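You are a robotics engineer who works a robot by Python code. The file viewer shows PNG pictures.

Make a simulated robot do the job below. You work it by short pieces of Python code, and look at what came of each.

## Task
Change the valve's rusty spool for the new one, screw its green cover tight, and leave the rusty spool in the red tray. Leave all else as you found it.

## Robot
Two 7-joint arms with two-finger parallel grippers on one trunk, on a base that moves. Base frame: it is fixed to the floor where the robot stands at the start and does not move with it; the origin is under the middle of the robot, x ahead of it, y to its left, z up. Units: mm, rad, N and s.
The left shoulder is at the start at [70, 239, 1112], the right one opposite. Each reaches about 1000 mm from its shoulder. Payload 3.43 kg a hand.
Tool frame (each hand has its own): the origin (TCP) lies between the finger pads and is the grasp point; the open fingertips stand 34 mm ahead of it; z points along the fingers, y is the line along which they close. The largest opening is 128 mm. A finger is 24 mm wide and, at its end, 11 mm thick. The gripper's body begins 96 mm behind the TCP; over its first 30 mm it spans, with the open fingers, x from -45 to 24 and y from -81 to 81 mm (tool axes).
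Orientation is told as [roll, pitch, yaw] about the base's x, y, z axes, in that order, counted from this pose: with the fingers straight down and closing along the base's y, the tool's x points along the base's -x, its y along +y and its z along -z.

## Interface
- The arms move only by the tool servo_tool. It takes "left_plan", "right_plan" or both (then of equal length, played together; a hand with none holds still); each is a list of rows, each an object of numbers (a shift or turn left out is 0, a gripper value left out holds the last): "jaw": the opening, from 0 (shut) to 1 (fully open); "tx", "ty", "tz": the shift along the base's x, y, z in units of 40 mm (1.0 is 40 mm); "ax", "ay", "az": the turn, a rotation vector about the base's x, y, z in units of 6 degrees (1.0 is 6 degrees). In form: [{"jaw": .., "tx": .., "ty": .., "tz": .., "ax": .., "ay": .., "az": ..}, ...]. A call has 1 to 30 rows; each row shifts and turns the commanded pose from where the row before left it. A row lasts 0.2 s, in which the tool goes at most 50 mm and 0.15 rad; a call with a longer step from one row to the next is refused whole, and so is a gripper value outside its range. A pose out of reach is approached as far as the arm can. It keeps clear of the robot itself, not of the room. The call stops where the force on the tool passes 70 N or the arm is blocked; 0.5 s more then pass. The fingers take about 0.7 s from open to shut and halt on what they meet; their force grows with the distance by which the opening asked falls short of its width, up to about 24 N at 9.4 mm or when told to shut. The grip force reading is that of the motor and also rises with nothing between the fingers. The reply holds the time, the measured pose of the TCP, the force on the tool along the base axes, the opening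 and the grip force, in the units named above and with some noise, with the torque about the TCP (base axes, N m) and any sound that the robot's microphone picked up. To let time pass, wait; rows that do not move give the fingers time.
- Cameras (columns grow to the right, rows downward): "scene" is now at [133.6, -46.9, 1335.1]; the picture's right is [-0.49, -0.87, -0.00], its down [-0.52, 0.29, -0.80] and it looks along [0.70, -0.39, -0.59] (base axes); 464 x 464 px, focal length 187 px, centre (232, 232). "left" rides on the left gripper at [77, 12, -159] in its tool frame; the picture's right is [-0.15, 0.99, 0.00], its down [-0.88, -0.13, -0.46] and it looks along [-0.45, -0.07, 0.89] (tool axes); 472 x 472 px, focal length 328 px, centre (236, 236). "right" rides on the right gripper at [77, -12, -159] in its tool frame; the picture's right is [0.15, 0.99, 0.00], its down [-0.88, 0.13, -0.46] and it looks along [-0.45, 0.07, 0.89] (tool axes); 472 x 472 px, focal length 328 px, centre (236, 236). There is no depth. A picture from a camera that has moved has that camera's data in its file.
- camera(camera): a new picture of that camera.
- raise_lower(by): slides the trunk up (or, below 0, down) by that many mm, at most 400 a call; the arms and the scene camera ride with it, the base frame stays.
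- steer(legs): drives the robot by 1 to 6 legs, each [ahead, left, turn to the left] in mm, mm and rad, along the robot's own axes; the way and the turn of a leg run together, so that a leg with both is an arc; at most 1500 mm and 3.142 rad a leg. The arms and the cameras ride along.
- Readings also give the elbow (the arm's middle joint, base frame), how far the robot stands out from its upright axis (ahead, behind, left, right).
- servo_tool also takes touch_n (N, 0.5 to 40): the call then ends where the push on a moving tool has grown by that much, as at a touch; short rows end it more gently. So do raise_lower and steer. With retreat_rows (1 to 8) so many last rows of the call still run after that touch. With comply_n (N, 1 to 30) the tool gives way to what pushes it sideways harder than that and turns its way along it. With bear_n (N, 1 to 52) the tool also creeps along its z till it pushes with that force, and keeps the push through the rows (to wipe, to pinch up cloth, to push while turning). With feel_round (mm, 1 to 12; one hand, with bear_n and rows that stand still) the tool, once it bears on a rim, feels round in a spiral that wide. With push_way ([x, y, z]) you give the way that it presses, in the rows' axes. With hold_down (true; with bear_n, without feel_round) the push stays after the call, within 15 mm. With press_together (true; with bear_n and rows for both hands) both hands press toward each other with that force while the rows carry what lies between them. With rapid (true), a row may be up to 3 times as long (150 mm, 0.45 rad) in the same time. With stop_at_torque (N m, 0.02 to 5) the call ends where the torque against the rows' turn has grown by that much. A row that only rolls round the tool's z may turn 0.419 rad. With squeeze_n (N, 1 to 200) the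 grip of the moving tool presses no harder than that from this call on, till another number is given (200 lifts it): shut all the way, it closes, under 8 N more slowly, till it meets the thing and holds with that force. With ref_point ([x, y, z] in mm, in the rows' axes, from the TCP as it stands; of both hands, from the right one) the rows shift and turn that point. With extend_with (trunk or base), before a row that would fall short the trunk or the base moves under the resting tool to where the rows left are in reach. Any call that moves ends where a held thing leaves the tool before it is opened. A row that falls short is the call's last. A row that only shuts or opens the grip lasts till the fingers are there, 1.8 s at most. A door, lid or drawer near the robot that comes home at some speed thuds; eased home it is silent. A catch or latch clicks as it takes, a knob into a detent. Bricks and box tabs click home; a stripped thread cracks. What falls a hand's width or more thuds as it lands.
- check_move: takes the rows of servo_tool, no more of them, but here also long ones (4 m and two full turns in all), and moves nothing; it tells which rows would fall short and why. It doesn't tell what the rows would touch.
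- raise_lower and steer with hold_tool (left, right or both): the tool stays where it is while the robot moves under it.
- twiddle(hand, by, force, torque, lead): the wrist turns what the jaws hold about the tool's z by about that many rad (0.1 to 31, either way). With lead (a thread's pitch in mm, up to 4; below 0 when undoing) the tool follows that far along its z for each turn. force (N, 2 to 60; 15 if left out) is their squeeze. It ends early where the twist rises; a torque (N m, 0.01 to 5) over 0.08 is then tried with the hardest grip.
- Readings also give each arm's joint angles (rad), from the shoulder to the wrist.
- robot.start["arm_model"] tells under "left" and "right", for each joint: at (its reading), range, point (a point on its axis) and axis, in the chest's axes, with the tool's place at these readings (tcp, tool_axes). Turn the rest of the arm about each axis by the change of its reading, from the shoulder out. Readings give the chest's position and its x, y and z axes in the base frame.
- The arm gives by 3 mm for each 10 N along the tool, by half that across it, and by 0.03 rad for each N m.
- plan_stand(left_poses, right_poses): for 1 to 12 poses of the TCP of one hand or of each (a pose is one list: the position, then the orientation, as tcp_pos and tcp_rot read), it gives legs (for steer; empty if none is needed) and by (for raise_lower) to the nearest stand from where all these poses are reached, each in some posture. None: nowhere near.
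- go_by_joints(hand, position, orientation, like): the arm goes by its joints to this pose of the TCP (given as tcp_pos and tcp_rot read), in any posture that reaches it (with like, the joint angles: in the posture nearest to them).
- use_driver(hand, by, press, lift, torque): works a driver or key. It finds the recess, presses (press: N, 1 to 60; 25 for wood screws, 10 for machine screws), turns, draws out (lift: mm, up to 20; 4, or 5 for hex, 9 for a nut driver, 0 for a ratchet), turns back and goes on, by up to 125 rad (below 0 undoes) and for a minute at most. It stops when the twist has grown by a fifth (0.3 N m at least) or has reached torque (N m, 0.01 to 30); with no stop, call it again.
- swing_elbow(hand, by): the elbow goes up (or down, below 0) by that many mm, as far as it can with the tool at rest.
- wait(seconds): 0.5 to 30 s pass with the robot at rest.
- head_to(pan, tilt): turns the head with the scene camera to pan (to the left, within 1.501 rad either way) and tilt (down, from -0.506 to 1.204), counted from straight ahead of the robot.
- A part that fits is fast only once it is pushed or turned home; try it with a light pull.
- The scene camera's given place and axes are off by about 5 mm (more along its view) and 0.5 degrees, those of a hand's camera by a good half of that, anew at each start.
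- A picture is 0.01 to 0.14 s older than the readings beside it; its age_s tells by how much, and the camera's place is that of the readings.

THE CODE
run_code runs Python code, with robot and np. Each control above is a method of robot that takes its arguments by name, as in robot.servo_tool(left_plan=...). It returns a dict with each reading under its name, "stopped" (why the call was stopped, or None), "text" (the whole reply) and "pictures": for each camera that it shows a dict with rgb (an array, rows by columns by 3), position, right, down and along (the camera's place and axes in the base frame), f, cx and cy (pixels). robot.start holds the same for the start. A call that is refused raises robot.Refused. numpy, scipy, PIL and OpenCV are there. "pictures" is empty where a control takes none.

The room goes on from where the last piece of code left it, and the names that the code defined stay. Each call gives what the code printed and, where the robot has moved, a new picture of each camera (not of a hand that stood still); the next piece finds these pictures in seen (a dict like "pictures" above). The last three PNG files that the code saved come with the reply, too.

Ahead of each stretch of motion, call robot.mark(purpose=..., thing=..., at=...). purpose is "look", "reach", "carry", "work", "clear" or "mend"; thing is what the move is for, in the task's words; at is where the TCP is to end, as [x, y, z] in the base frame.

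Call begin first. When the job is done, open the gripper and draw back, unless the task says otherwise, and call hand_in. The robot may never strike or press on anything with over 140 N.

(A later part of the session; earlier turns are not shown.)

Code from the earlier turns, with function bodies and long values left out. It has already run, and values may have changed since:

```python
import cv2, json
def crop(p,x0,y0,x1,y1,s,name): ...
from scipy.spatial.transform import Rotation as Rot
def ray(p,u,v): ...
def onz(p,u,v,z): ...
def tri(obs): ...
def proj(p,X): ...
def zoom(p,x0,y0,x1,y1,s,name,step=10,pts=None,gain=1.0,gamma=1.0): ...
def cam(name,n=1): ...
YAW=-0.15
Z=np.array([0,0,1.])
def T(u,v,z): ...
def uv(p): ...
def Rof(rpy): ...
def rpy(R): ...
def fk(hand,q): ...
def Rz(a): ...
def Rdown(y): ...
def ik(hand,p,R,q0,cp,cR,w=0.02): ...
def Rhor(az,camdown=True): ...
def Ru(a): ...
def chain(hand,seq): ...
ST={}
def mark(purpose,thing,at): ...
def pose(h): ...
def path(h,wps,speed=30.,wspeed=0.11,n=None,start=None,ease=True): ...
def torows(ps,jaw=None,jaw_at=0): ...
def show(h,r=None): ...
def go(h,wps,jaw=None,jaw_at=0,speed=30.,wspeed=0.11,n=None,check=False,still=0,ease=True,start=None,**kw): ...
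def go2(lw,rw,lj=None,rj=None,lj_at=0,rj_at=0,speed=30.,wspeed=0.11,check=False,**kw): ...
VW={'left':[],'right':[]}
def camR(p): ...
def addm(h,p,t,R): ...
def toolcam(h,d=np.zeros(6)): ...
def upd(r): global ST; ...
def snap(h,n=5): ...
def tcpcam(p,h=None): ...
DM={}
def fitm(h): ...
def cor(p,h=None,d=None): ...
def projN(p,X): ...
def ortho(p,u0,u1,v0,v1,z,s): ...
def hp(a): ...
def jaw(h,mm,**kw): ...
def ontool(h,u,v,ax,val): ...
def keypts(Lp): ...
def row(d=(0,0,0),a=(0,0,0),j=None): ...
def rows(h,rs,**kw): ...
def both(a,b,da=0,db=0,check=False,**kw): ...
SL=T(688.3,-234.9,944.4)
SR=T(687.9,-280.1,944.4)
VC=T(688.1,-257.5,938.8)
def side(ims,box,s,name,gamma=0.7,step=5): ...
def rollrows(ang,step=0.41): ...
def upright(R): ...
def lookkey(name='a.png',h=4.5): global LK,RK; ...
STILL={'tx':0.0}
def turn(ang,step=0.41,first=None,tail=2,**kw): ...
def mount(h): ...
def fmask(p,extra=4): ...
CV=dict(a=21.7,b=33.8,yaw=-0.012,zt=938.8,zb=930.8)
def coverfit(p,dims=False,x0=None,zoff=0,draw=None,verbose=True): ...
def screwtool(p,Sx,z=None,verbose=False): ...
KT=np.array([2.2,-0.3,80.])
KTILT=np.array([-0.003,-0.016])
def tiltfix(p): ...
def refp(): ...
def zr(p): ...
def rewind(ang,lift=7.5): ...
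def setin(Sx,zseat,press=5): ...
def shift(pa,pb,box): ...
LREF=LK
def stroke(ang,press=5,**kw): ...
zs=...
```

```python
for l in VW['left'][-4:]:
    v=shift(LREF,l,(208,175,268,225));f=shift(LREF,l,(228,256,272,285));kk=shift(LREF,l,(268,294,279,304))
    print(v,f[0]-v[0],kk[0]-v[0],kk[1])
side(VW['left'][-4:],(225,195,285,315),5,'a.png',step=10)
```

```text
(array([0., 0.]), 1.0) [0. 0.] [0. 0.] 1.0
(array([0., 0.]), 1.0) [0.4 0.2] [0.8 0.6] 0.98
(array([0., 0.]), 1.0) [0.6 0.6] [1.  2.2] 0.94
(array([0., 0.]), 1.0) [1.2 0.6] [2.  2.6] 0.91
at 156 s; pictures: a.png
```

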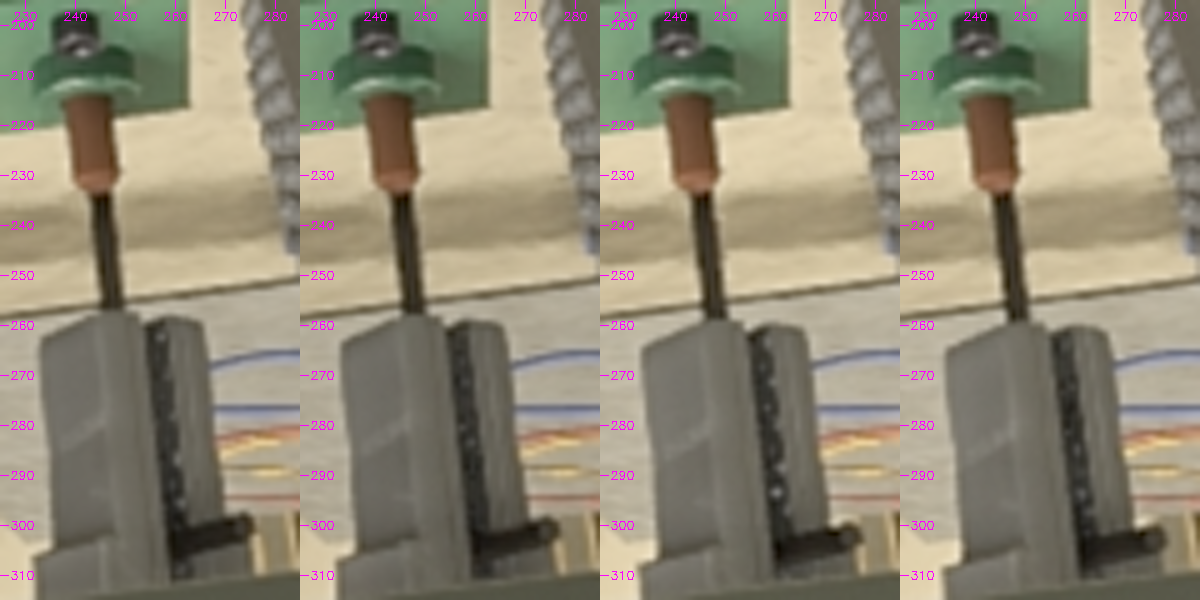

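```python
def fmap(l):
    im=np.asarray(l['rgb'],np.float32);g=np.clip((42-(im[...,0]-im[...,2]))/24,0,1)
    return dict(rgb=np.repeat(g[...,None],3,2).astype(np.float32))
def frise(l,ref=None,box=(228,257,272,285)):
    ref=ref or LREF
    def edge(q):
        g=np.asarray(q['rgb'],np.float32).mean(2);return dict(rgb=np.clip(g,100,150).astype(np.float32))
    return shift(edge(ref),edge(l),(231,258,243,272))[0],shift(ref,l,(254,297,268,311))[0]
for l in VW['left'][-4:]: print(frise(l))
def show(h,r=None):
    p,R=pose(h)
    s=f"{h} uvz {uv(p)} rpy {ST[h+'_tcp_rot']} F {uv(ST[h+'_force'])} M {uv(ST[h+'_wrist_torque'])} gap {ST[h+'_finger_gap']} grip {ST[h+'_grasp_force']}"
    if r is not None:
        ex=[l for l in r['text'].split('\n') if not l.startswith(('left_','right_','trunk','robot x','stands','chest','head pan')) and 'joints allow' not in l]
        s+=' | '+' | '.join(ex)
    print(s)
def rewind(ang,lift=8.,bias=T(0,0.9,0)):
    a=tiltfix(VW['right'][-1])*0.4
    rows('right',[row((0,0,lift*0.55)),row((0,0,lift*0.45)),row(a=a)]+rollrows(ang)+[row(bias),STILL],ref_point=refp())
def stroke(ang,press=5,first=T(0,-0.6,0),**kw):
    r=turn(ang,first=first,bear_n=press,**kw);p=snap('right',3);l=snap('left',2)
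    print('  END z',round(zr(p),1),'left cam',frise(l))
    return zr(p)
KTILT=np.array([-0.006,-0.014])
for i in range(2):
    rewind(-5.26)
    z=setin(SR,zs)
    if z>zs+2: print('not seated');break
    zs=stroke(5.26)
side(VW['left'][-4:],(225,195,285,315),5,'a.png',step=10)
```

```text
(array([0., 0.]), array([0., 0.]))
(array([0.2, 0.6]), array([0.6, 0.6]))
(array([0.4, 1.8]), array([1. , 1.4]))
(array([1.2, 2.2]), array([2. , 1.8]))
right uvz [ 686.7  -276.28 1032.1 ] rpy [0.005, -0.019, 1.772] F [ 0.1   0.01 -1.3 ] M [-0.    0.01  0.02] gap 4.5 grip 24.1 | t: 159.8
  aim error [1.72 0.48] z 1032.4
right uvz [ 686.33 -278.56 1032.7 ] rpy [0.005, -0.019, 1.772] F [-0.7  -0.71 -0.2 ] M [-0.01  0.03  0.02] gap 4.5 grip 23.6 | t: 160.4
  aim error [0.15 0.05] z 1032.3
right uvz [ 685.05 -278.76 1024.9 ] rpy [0.0, -0.018, 1.771] F [-0.82 -0.63  7.2 ] M [-0.04  0.06 -0.02] gap 4.5 grip 24.0 | t: 161.8
  set: z 1025.7 expected 1027.0 screw at [ 2.02 -0.71]
right uvz [ 687.22 -277.72 1026.2 ] rpy [-0.002, -0.018, 0.74] F [1.07 0.26 4.4 ] M [-0.01 -0.07  0.03] gap 4.5 grip 23.9 | t: 166.4
  END z 1026.8 left cam (array([0.2, 2.4]), array([0.8, 2.2]))
right uvz [ 686.95 -279.99 1031.7 ] rpy [-0.001, -0.017, 1.771] F [ 0.14 -0.28 -0.5 ] M [-0.    0.01 -0.01] gap 4.5 grip 24.1 | t: 170.9
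  aim error [-0.62 -1.34] z 1032.3
right uvz [ 686.31 -277.76 1033.9 ] rpy [-0.001, -0.017, 1.771] F [-0.77  0.39  0.1 ] M [-0.02  0.01  0.01] gap 4.5 grip 23.9 | t: 171.5
  aim error [0.61 0.3 ] z 1033.4
right uvz [ 687.81 -278.95 1026.1 ] rpy [-0.004, -0.017, 1.772] F [ 0.95 -1.58  6.3 ] M [-0.06 -0.09 -0.01] gap 4.5 grip 24.2 | t: 172.9
  set: z 1025.8 expected 1026.8 screw at [2.26 0.08]
right uvz [ 689.31 -278.82 1026.2 ] rpy [0.002, -0.016, 0.743] F [-0.59 -0.09  4.7 ] M [-0.    0.02 -0.02] gap 4.5 grip 24.0 | t: 177.5
  END z 1026.4 left cam (array([0.8, 2.2]), array([1.4, 2. ]))
at 178 s; pictures: scene, a.png
```

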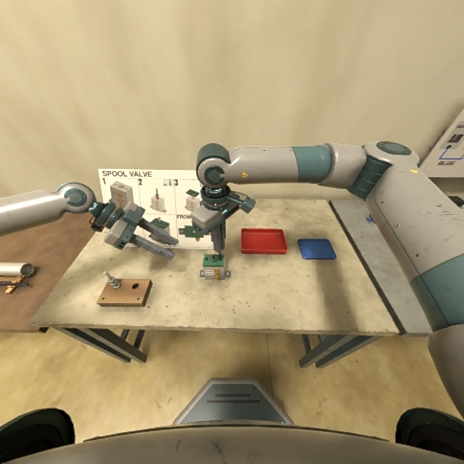

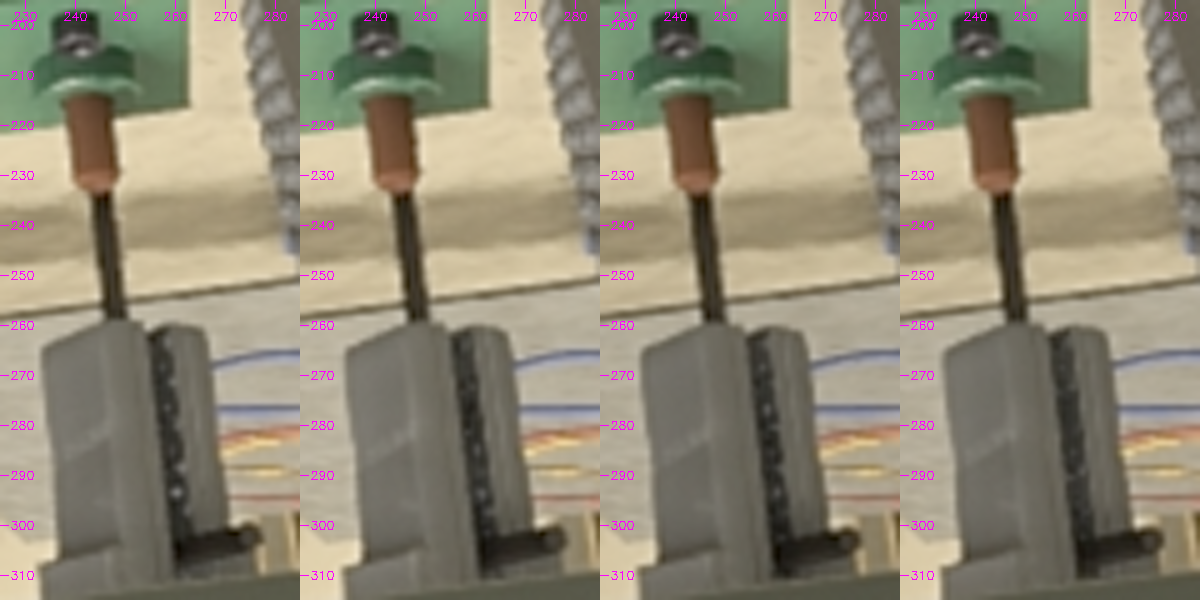

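```python
def hop(dv,up,down,ang):
    a=[row((0,0,5)),row((0,0,(up-5)/2)),row((0,0,(up-5)/2))]
    s=np.sign(ang)*0.14
    a+=[row(T(0,dv*w,0),(0,0,s)) for w in (0.12,0.25,0.26,0.25,0.12)]
    a+=[row((0,0,-down*w),(0,0,s)) for w in (0.55,0.45)]
    return a+rollrows(ang-7*s)+[STILL]
mark('work','cover screw',SL+Z*85)
rs=hop(44.2,26,21,-5.26);print(len(rs))
rows('right',rs,ref_point=refp())
RK=snap('right',8);LK=snap('left',8)
print(screwtool(RK,SL,80.,verbose=True),zr(RK))
zoom(RK,210,150,262,205,15,'a.png',gamma=0.6,step=5)
zoom(LK,215,190,275,265,13,'b.png',gamma=0.7,step=5)
ims=[]
for p in VW['right'][4:7]+[VW['right'][12]]:
    x=coverfit(p,verbose=False);ims.append(ortho(cor(p),688.3+x[0]-7,688.3+x[0]+7,-234.9+x[1]-7,-234.9+x[1]+7,944.4,20))
zoom(np.concatenate(ims,1),0,0,1120,280,1,'c.png',step=140,gamma=0.7,gain=1.5)
```

```text
23
right uvz [ 685.41 -234.3  1029.1 ] rpy [0.004, -0.02, 1.775] F [-0.27 -0.24  0.  ] M [-0.01  0.01 -0.01] gap 4.5 grip 23.8 | t: 182.6
cover off [-1.58  3.11  0.33] n 141 rms 0.32
[ 1.43 -0.94 79.99] 1028.7389160483117
at 183 s; pictures: scene, right, a.png, b.png, c.png
```

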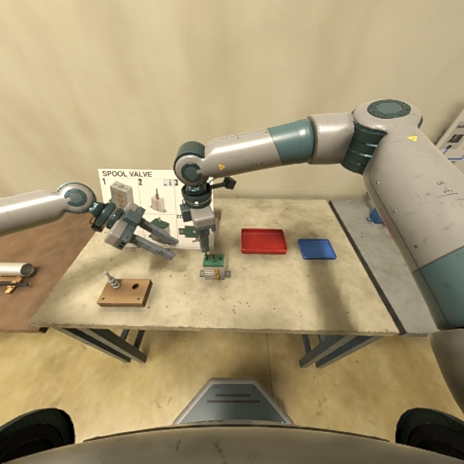

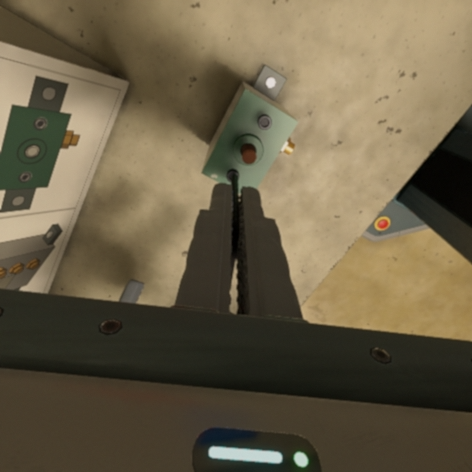

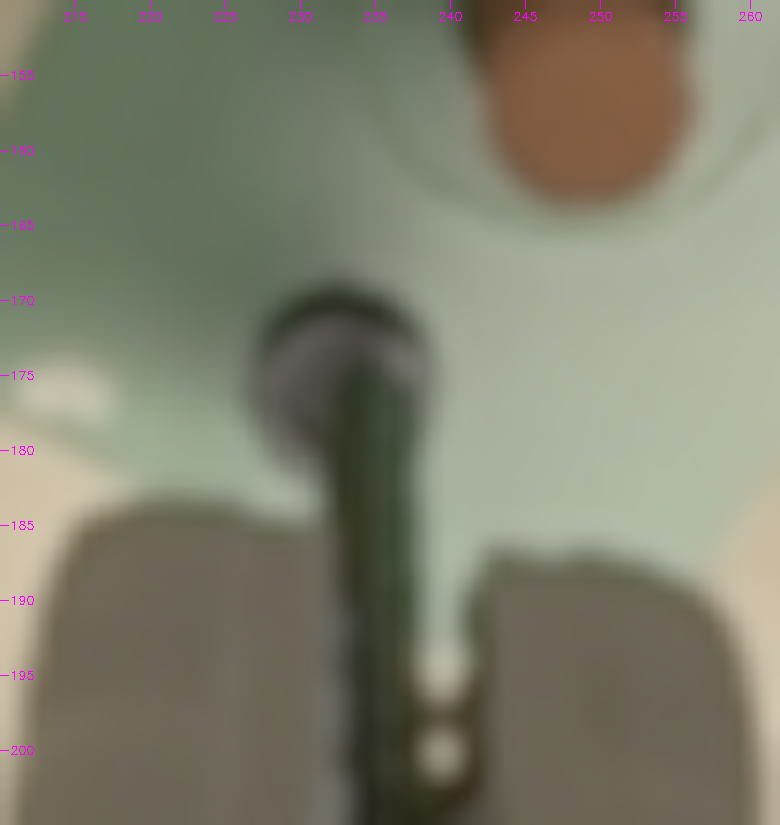

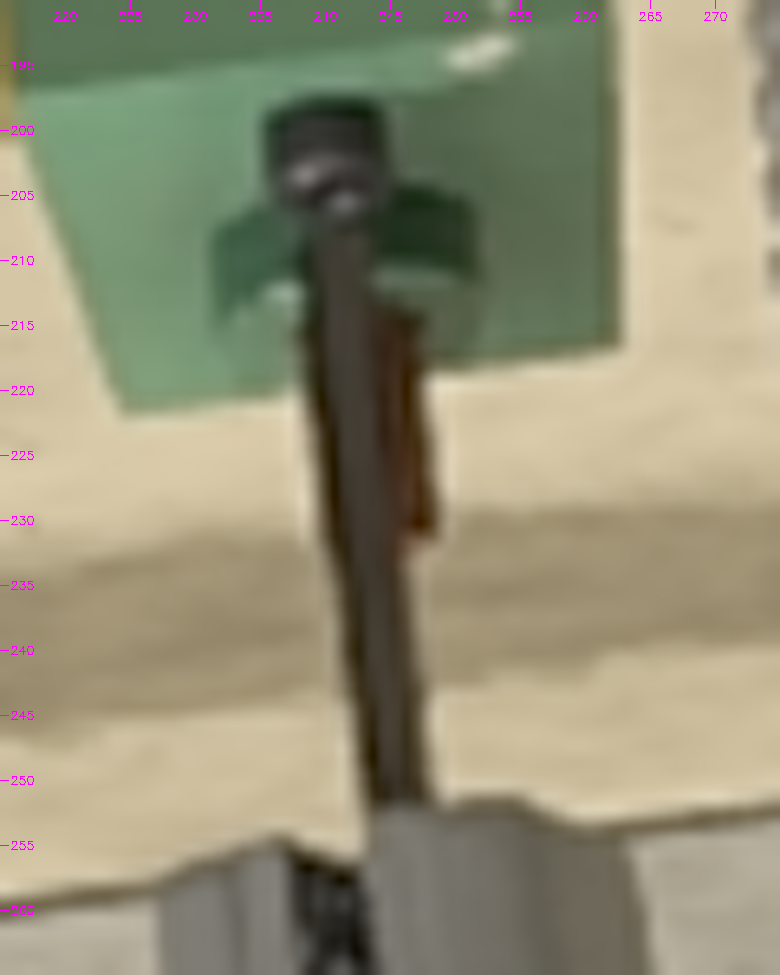

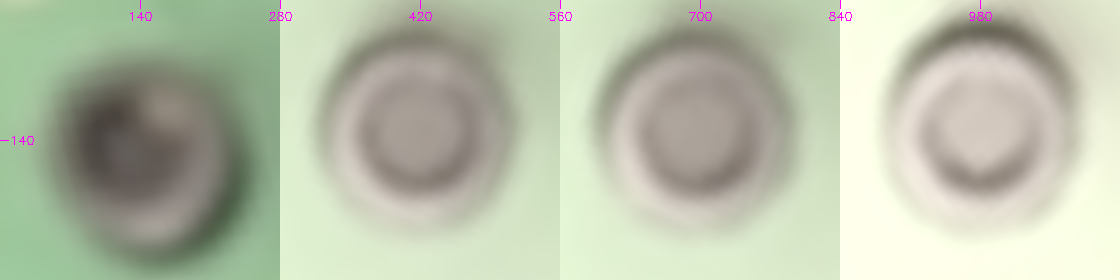

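```python
rows('right',[row(T(0.9,0.5,0),(0,0,0.14)),STILL],ref_point=refp())
RK0=snap('right',5);LK0=snap('left',5);print(screwtool(RK0,SL,80.,verbose=True),zr(RK0))
rows('right',[STILL]*6,bear_n=5)
RK=snap('right',5);LK=snap('left',5);print(screwtool(RK,SL,80.,verbose=True),zr(RK))
side([RK0,RK],(215,160,255,200),14,'a.png',gamma=0.6)
side([LK0,LK],(222,190,268,265),11,'b.png',gamma=0.6)
```

```text
right uvz [ 687.57 -233.88 1028.7 ] rpy [0.005, -0.018, 1.909] F [-0.71 -0.01 -0.3 ] M [-0.01 -0.06  0.02] gap 4.5 grip 23.9 | t: 183.6
cover off [-1.34  2.07  0.69] n 138 rms 0.31
[ 1.95 -0.16 79.98] 1028.53581943057
right uvz [ 687.54 -232.97 1022.  ] rpy [0.006, -0.02, 1.906] F [0.04 0.41 3.4 ] M [ 0.02 -0.01 -0.03] gap 4.5 grip 24.1 | t: 185.1
cover off [-0.57  1.88  0.76] n 142 rms 0.3
[ 2.43  0.25 79.97] 1022.0929617662385
at 185 s; pictures: scene, right, a.png, b.png
```

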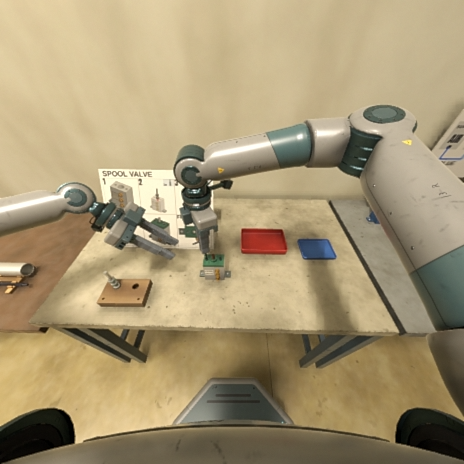

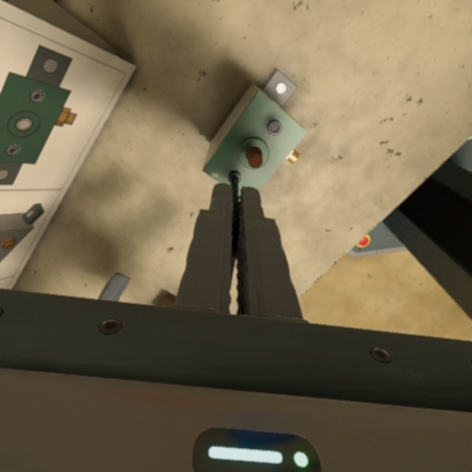

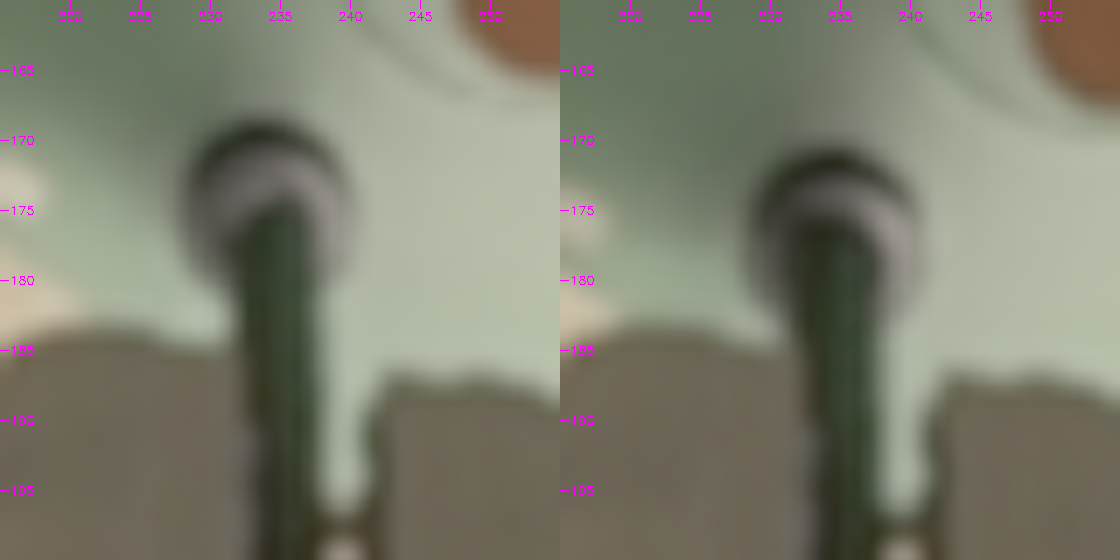

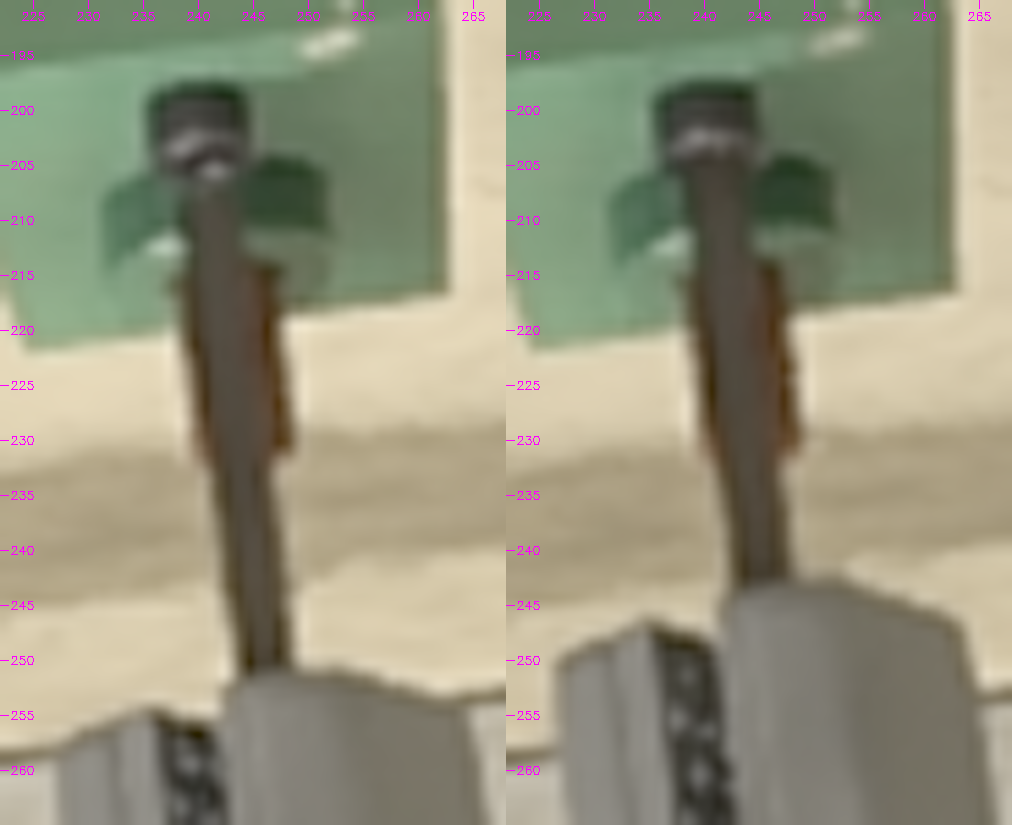

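```python
REFL=screwtool(RK,SL,80.);LTIGHT=LK;RTIGHT=RK
tot=0;peak=0
for i in range(10):
    rows('right',[row(a=(0,0,0.035))]*2,ref_point=refp(),bear_n=7);tot+=0.07
    m=-ST['right_wrist_torque'][2];peak=max(peak,m)
    if (peak>0.12 and m<peak*0.5) or ST['right_finger_gap']>7: break
print(tot,peak)
```

```text
right uvz [ 686.8  -233.49 1021.6 ] rpy [-0.001, -0.017, 1.979] F [0.59 0.8  6.9 ] M [ 0.02 -0.04 -0.02] gap 4.5 grip 24.2 | t: 186.1
right uvz [ 686.83 -233.68 1021.6 ] rpy [-0.003, -0.021, 2.049] F [-1.07  1.05  7.1 ] M [ 0.07  0.01 -0.02] gap 4.5 grip 23.7 | t: 187.0
right uvz [ 686.92 -233.57 1021.6 ] rpy [-0.001, -0.019, 2.115] F [0.65 1.72 6.3 ] M [ 0.1   0.03 -0.02] gap 4.5 grip 23.8 | t: 188.0
right uvz [ 686.89 -233.37 1021.6 ] rpy [0.003, -0.018, 2.189] F [-0.37  0.45  6.6 ] M [ 0.    0.05 -0.05] gap 4.5 grip 24.0 | t: 189.1
right uvz [ 686.92 -233.57 1021.6 ] rpy [0.002, -0.019, 2.255] F [-0.28  1.17  7.3 ] M [ 0.03  0.01 -0.02] gap 4.5 grip 24.0 | t: 190.0
right uvz [ 686.86 -233.88 1021.6 ] rpy [-0.001, -0.023, 2.325] F [-0.22  0.78  6.5 ] M [ 0.06 -0.02  0.01] gap 4.5 grip 24.0 | t: 190.9
right uvz [ 686.92 -233.57 1021.6 ] rpy [0.003, -0.018, 2.398] F [-0.92  0.06  7.6 ] M [-0.01  0.04 -0.03] gap 4.5 grip 23.9 | t: 191.9
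right uvz [ 687.   -233.46 1021.7 ] rpy [0.007, -0.02, 2.463] F [-0.92  0.06  7.4 ] M [-0.    0.03 -0.02] gap 4.5 grip 23.7 | t: 192.7
right uvz [ 686.67 -233.91 1021.7 ] rpy [-0.002, -0.02, 2.543] F [0.37 0.87 7.3 ] M [-0.03  0.06  0.03] gap 4.5 grip 24.1 | t: 193.8
right uvz [ 686.66 -235.23 1023.1 ] rpy [-0.003, -0.022, 2.607] F [-1.1   1.25  6.3 ] M [0.01 0.06 0.  ] gap 4.5 grip 23.6 | t: 194.7
0.7000000000000002 0.05
at 195 s; pictures: scene, right
```

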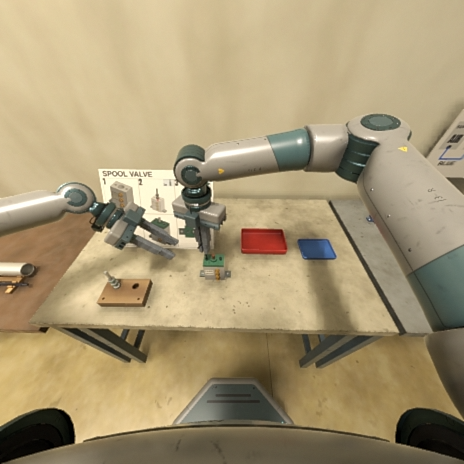

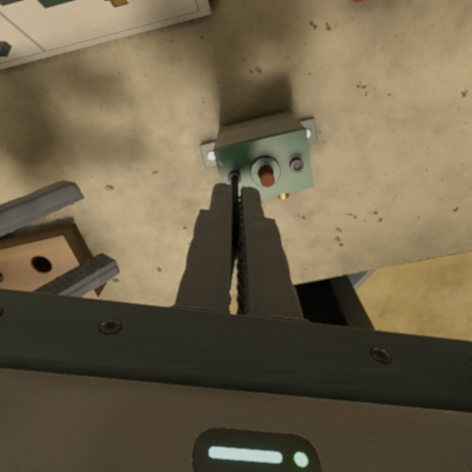

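```python
turn(5.26-0.7,bear_n=5)
RK=snap('right',3);LK=snap('left',5);zs=zr(RK);print(zs)
def headrise(l): return shift(LTIGHT,l,(233,194,247,204))
print(headrise(LK))
side([LTIGHT,LK],(222,185,268,235),12,'b.png',gamma=0.6)
```

```text
right uvz [ 687.42 -231.57 1023.6 ] rpy [-0.004, -0.018, 0.884] F [ 1.48 -1.09  4.1 ] M [ 0.04 -0.11 -0.02] gap 4.5 grip 23.7 | t: 198.6
1023.1496524488816
(array([-0.2,  0.4]), 0.95)
at 199 s; pictures: scene, right, b.png
```

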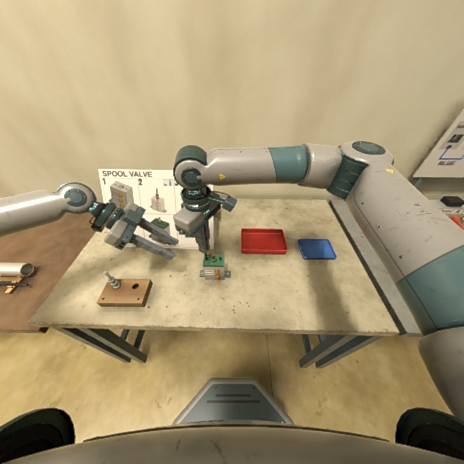

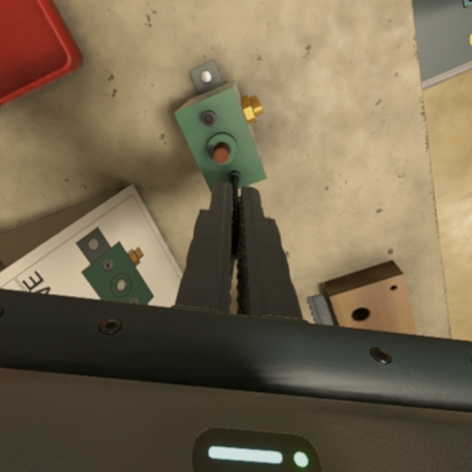

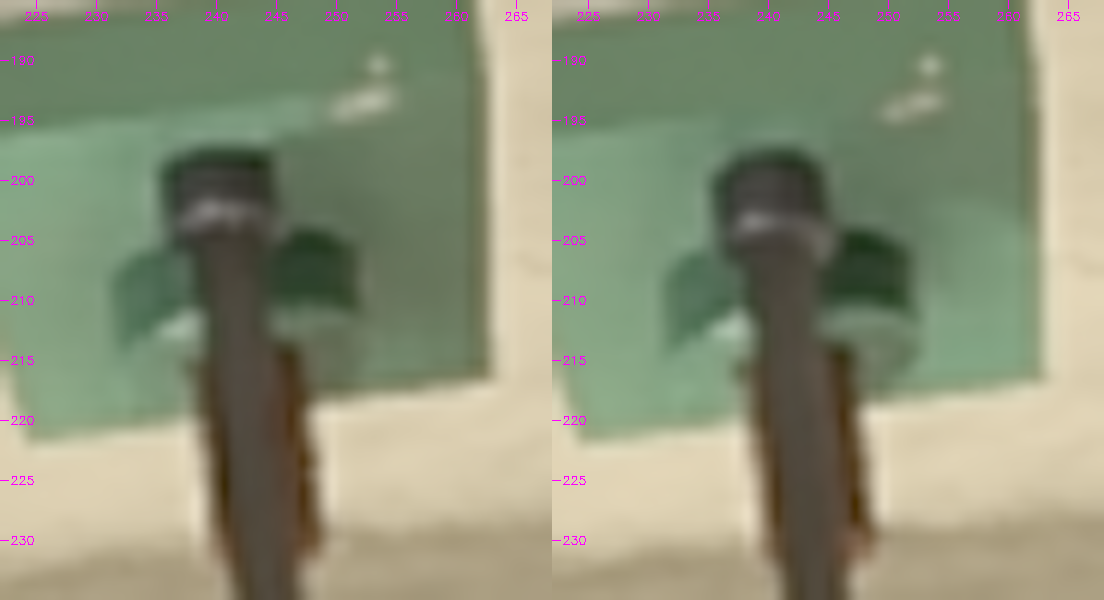

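```python
print(ST['right_elbow'],ST['right_joint angles'])
def setin(Sx,zseat,press=5,ref=None,tol=1.0):
    ref=KT if ref is None else ref
    for it in range(2):
        p=snap('right',4);t,R=tcpcam(p);e=screwtool(p,Sx,80.)-ref;e[2]=0;d=R@e;d[2]=0
        print('  aim error',e[:2],'z',round(zr(p),1))
        if np.linalg.norm(d)>5: raise Exception('aim error large')
        if np.linalg.norm(d)<tol or it==1: break
        rows('right',[row(d*0.85),STILL])
    rows('right',[row(d*0.85)]+[STILL]*5,bear_n=press)
    p=snap('right',4);print('  set: z',round(zr(p),1),'expected',round(zseat,1),'screw at',screwtool(p,Sx,80.)[:2])
    return zr(p)
LS=[LTIGHT,LK]
REFL=np.array([2.3,0.2,80])
for i in range(3):
    rewind(-5.26,bias=T(0,0.4,0))
    z=setin(SL,zs,ref=REFL)
    if z>zs+2: print('not seated');break
    turn(5.26,first=T(0,-0.4,0),bear_n=5)
    RK=snap('right',3);LK=snap('left',5);zs=zr(RK);print('END',zs,ST['right_elbow'],ST['right_joint angles']);LS.append(LK)
side(LS,(228,188,254,225),9,'b.png',gamma=0.6)
```

```text
[595.6, -673.9, 1249.8] [1.614, 0.112, -1.538, 1.787, -1.539, 1.583, -2.487]
right uvz [ 688.17 -234.49 1027.4 ] rpy [0.005, -0.016, 1.913] F [-0.49 -0.07  0.  ] M [0.01 0.04 0.04] gap 4.5 grip 24.6 | t: 202.7
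  aim error [-0.24 -0.73] z 1027.6
right uvz [ 687.56 -232.46 1022.9 ] rpy [0.002, -0.015, 1.913] F [ 1.29 -0.51  6.9 ] M [-0.05  0.04  0.02] gap 4.5 grip 24.1 | t: 204.1
  set: z 1022.7 expected 1023.1 screw at [2.62 0.26]
right uvz [ 688.94 -232.25 1024.3 ] rpy [0.0, -0.023, 0.884] F [0.57 0.9  4.4 ] M [ 0.05 -0.01 -0.02] gap 4.5 grip 23.9 | t: 208.7
END 1023.3465924376032 [595.0, -675.2, 1245.2] [1.607, 0.115, -1.518, 1.787, -1.541, 1.599, -2.487]
right uvz [ 688.15 -232.37 1028.9 ] rpy [-0.002, -0.014, 1.914] F [ 0.63 -0.82  0.6 ] M [-0.03  0.01 -0.01] gap 4.5 grip 24.3 | t: 212.8
  aim error [-0.28  0.32] z 1029.3
right uvz [ 686.2  -232.87 1024.1 ] rpy [-0.003, -0.014, 1.915] F [0.18 0.13 3.8 ] M [0.02 0.   0.  ] gap 4.5 grip 23.6 | t: 214.1
  set: z 1024.3 expected 1023.3 screw at [2.5  0.48]
right uvz [ 688.24 -234.28 1025.4 ] rpy [-0.003, -0.018, 0.884] F [1.68 0.25 5.  ] M [ 0.01 -0.1  -0.02] gap 4.5 grip 23.7 | t: 218.7
END 1024.9534421925505 [595.0, -671.3, 1241.3] [1.607, 0.108, -1.504, 1.782, -1.538, 1.618, -2.487]
right uvz [ 687.54 -232.97 1030.9 ] rpy [0.0, -0.013, 1.914] F [ 0.66  0.3  -0.9 ] M [-0.03 -0.01  0.02] gap 4.5 grip 23.6 | t: 222.8
  aim error [-0.47  0.8 ] z 1031.6
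right uvz [ 685.76 -232.63 1024.7 ] rpy [-0.003, -0.011, 1.915] F [ 1.54 -0.17  5.2 ] M [-0.04 -0.12  0.01] gap 4.5 grip 24.3 | t: 224.2
  set: z 1024.2 expected 1025.0 screw at [2.76 0.21]
right uvz [ 688.17 -233.18 1025.4 ] rpy [-0.004, -0.015, 0.886] F [ 1.25 -0.22  3.8 ] M [ 0.06 -0.11  0.  ] gap 4.5 grip 24.4 | t: 228.8
END 1025.1057742624407 [593.9, -669.0, 1236.2] [1.606, 0.106, -1.496, 1.778, -1.536, 1.63, -2.491]
at 229 s; pictures: scene, b.png
```

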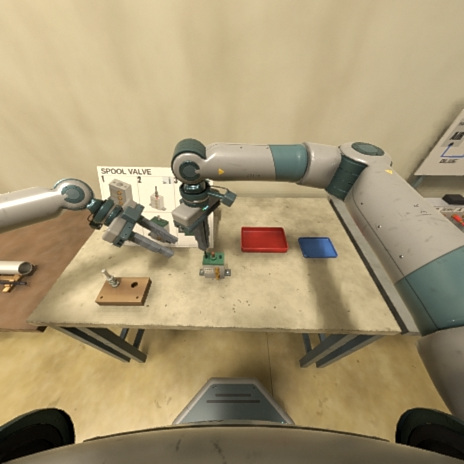

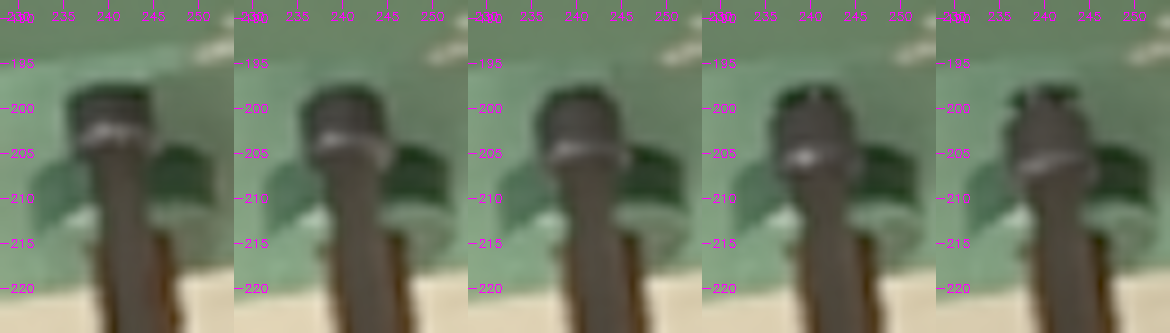

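```python
print(ST['head pan, tilt'],ST['chest position'],ST['robot x, y, heading'],ST['trunk travel left (down, up)'])
rewind(-5.26,bias=T(0,0.4,0))
z=setin(SL,zs,ref=REFL)
if z<zs+2:
    turn(4.2,first=T(0,-0.4,0),bear_n=5)
    RK=snap('right',3);LK=snap('left',5);zs=zr(RK);print('END',zs);LS.append(LK)
side(LS[-4:],(228,188,254,225),11,'b.png',gamma=0.6)
print(ST['head pan, tilt'],ST['chest position'],ST['robot x, y, heading'],ST['trunk travel left (down, up)'])
```

```text
[-0.002, 0.798] [139.4, -352.1, 1221.1] [139.0, -351.4, -0.138] [-703.0, 237.0]
right uvz [ 685.11 -232.33 1031.4 ] rpy [-0.008, -0.008, 1.915] F [ 0.15  0.33 -1.  ] M [-0.    0.03 -0.01] gap 4.5 grip 24.1 | t: 232.9
  aim error [ 0.85 -0.62] z 1031.4
right uvz [ 687.8  -232.73 1030.8 ] rpy [-0.008, -0.008, 1.915] F [0.19 0.74 0.  ] M [-0.02  0.01 -0.01] gap 4.5 grip 24.4 | t: 233.4
  aim error [-0.19  0.  ] z 1030.9
right uvz [ 686.02 -233.   1026.  ] rpy [-0.008, -0.008, 1.915] F [ 0.19 -0.58  5.  ] M [-0.07  0.02 -0.03] gap 4.5 grip 24.1 | t: 234.9
  set: z 1025.6 expected 1025.1 screw at [2.66 0.44]
right uvz [ 689.14 -233.54 1025.4 ] rpy [-0.002, -0.009, -0.176] F [-0.56 -0.29  5.  ] M [-0.06  0.09 -0.02] gap 4.5 grip 24.2 | t: 238.8
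END 1026.1802471810379
[-0.002, 0.798] [138.8, -351.5, 1219.0] [139.0, -351.4, -0.138] [-701.0, 239.0]
at 239 s; pictures: scene, right, b.png
```

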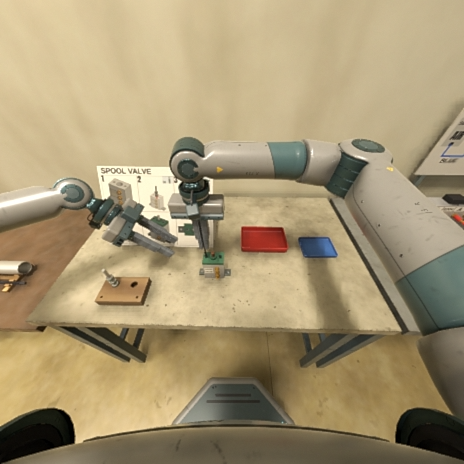

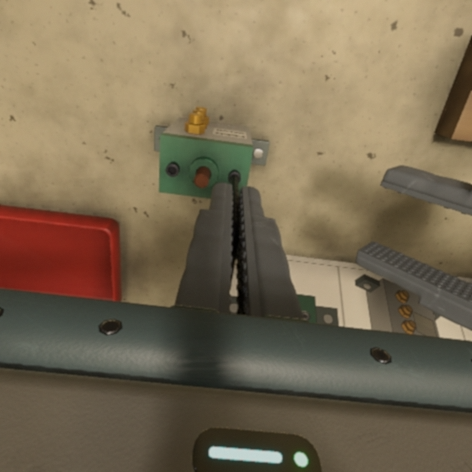

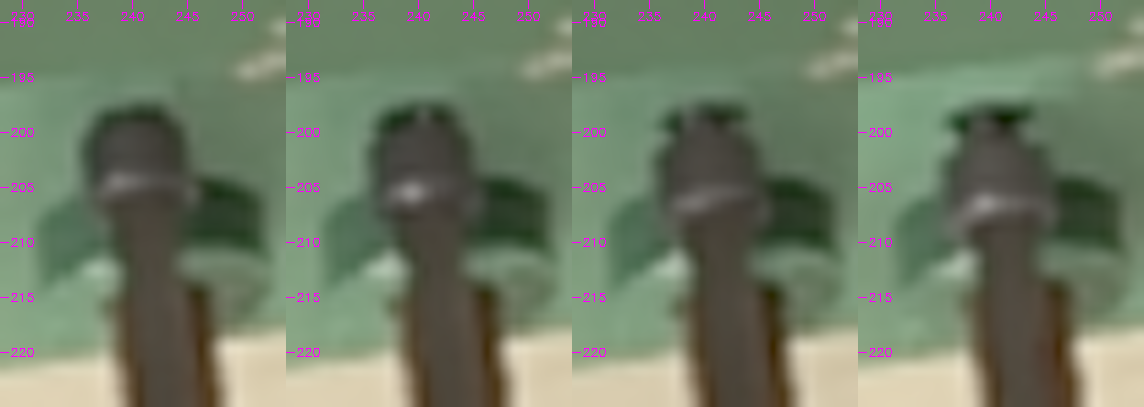

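```python
turn(1.05,bear_n=5)
RK=snap('right',3);LK=snap('left',5);zs=zr(RK);print('END',zs);LS.append(LK)
side(LS[-4:],(228,188,254,225),11,'b.png',gamma=0.6)
cp=np.array(ST['chest position']);cR=np.array(ST['chest axes']).T
def camat(h,t,R):
    c=toolcam(h,DM[h]);q=dict(c);q['position']=t+R@c['position']
    for k_ in ('right','down','along'): q[k_]=R@c[k_]
    return q
q0=np.array(ST['right_joint angles'])
for pos,e in [((610,-430,990),(0.35,-0.35,YAW)),((620,-440,985),(0.4,-0.4,YAW)),((610,-450,985),(0.3,-0.35,YAW+0.2)),((630,-440,985),(0.2,-0.45,YAW+0.3))]:
    t=T(*pos);R=Rof(e);c=camat('right',t,R);d=uv(VC-c['position'])
    q,er,er2,el=ik('right',t,R,q0,cp,cR)
    print(pos,e,proj(c,VC),'cam',uv(c['position']),round(np.linalg.norm(d)),'az',round(np.degrees(np.arctan2(d[1],d[0]))),q,round(er,1),uv(el))
    print('   body',[uv(t+R@np.array(x)).round() for x in [(-45,90,-96),(-45,90,-140),(0,0,80)]])
```

```text
right uvz [ 688.96 -233.06 1026.7 ] rpy [-0.003, -0.014, 0.88] F [-1.25  0.22  3.9 ] M [0.01 0.11 0.02] gap 4.5 grip 24.1 | t: 240.3
END 1026.5967650073803
(610, -430, 990) (0.35, -0.35, -0.15) [364.16 238.82] cam [ 491.43 -492.32 1098.23] 345 az 50 [ 1.36  0.8  -1.38  2.51 -1.94  1.39 -1.5 ] 13.7 [ 579.16 -842.77 1159.72]
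   body [array([ 611., -378., 1119.]), array([ 597., -393., 1158.]), array([ 636., -403.,  919.])]
(620, -440, 985) (0.4, -0.4, -0.15) [370.69 227.09] cam [ 497.45 -509.36 1084.13] 348 az 53 [ 1.31  0.88 -1.38  2.51 -2.    1.3  -1.59] 14.3 [ 553.59 -867.89 1151.76]
   body [array([ 613., -394., 1116.]), array([ 598., -412., 1154.]), array([ 649., -409.,  917.])]
(610, -450, 985) (0.3, -0.35, 0.05000000000000002) [356.95 269.7 ] cam [ 503.76 -527.79 1095.99] 363 az 56 [ 1.35  0.88 -1.39  2.51 -1.89  1.33 -1.76] 8.6 [ 554.61 -869.26 1163.28]
   body [array([ 600., -393., 1112.]), array([ 589., -409., 1151.]), array([ 631., -422.,  913.])]
(630, -440, 985) (0.2, -0.45, 0.15) [360.55 264.13] cam [ 515.69 -517.6  1087.8 ] 346 az 56 [ 1.34  0.81 -1.39  2.51 -2.01  1.42 -1.8 ] 7.9 [ 572.89 -848.56 1154.22]
   body [array([ 602., -376., 1105.]), array([ 586., -390., 1144.]), array([ 658., -415.,  914.])]
at 240 s; pictures: scene, right, b.png
```

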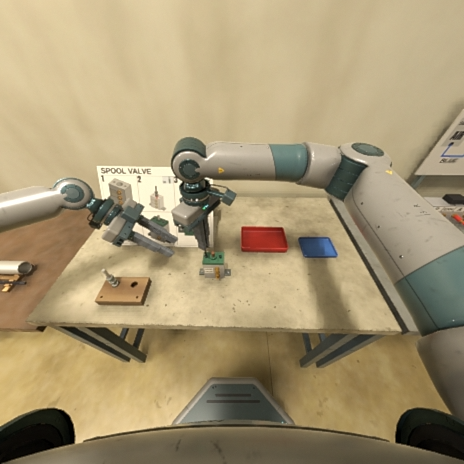

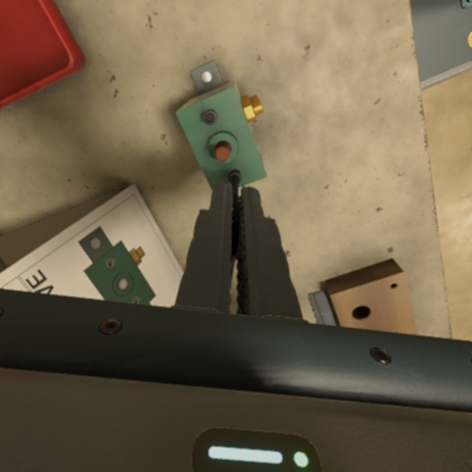

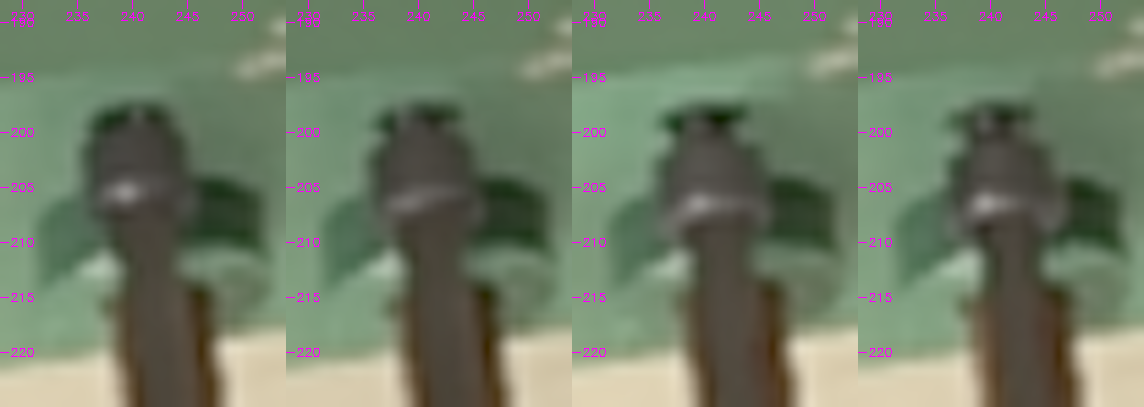

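```python
RP=T(642,-465,990);RPR=Rof((0.42,-0.3,YAW))
print(proj(camat('right',RP,RPR),VC),ik('right',RP,RPR,q0,cp,cR)[:2])
RV=Rdown(YAW+CV['yaw']-np.pi/2)
p,R=pose('right')
b=[row((0,0,4)),row((0,0,6))]+torows(path('right',[(p+Z*35,R),(T(675,-330,1060),Rof((0.12,-0.1,0.5))),(RP,RPR)],start=(p+Z*10,R),speed=25))
tg=VC+Z*(34+35)
a=torows(path('left',[(T(690,-190,1025),Ru(-0.35)@RV),(tg,RV)],speed=25),62,0)+[STILL]
both(a,b,da=10,check=True)
mark('reach','green cover',VC+Z*28)
both(a,b,da=10)
LA=snap('left',6);RA=snap('right',6)
x=coverfit(LA,draw='a.png')
m=proj(cor(RA),VC).astype(int);zoom(RA,m[0]-60,m[1]-60,min(m[0]+70,472),m[1]+70,8,'b.png',gamma=0.7)
```

```text
[395.71 212.63] (array([ 1.25,  0.96, -1.27,  2.48, -1.91,  1.29, -1.68]), np.float64(0.020113534019867256))
21 every row is in reach
left uvz [ 690.61 -256.68 1007.6 ] rpy [0.002, -0.003, -1.736] F [ 0.46 -0.34  0.4 ] M [-0.02  0.02  0.02] gap 61.6 grip 0.2
right uvz [ 641.5  -463.74  985.7 ] rpy [0.416, -0.298, -0.149] F [ 0.43 -0.14 -0.5 ] M [ 0.02 -0.01  0.03] gap 4.5 grip 23.8 | t: 245.6
cover off [-1.89  0.3   0.24] n 180 rms 0.42
at 246 s; pictures: scene, right, left, a.png, b.png
```

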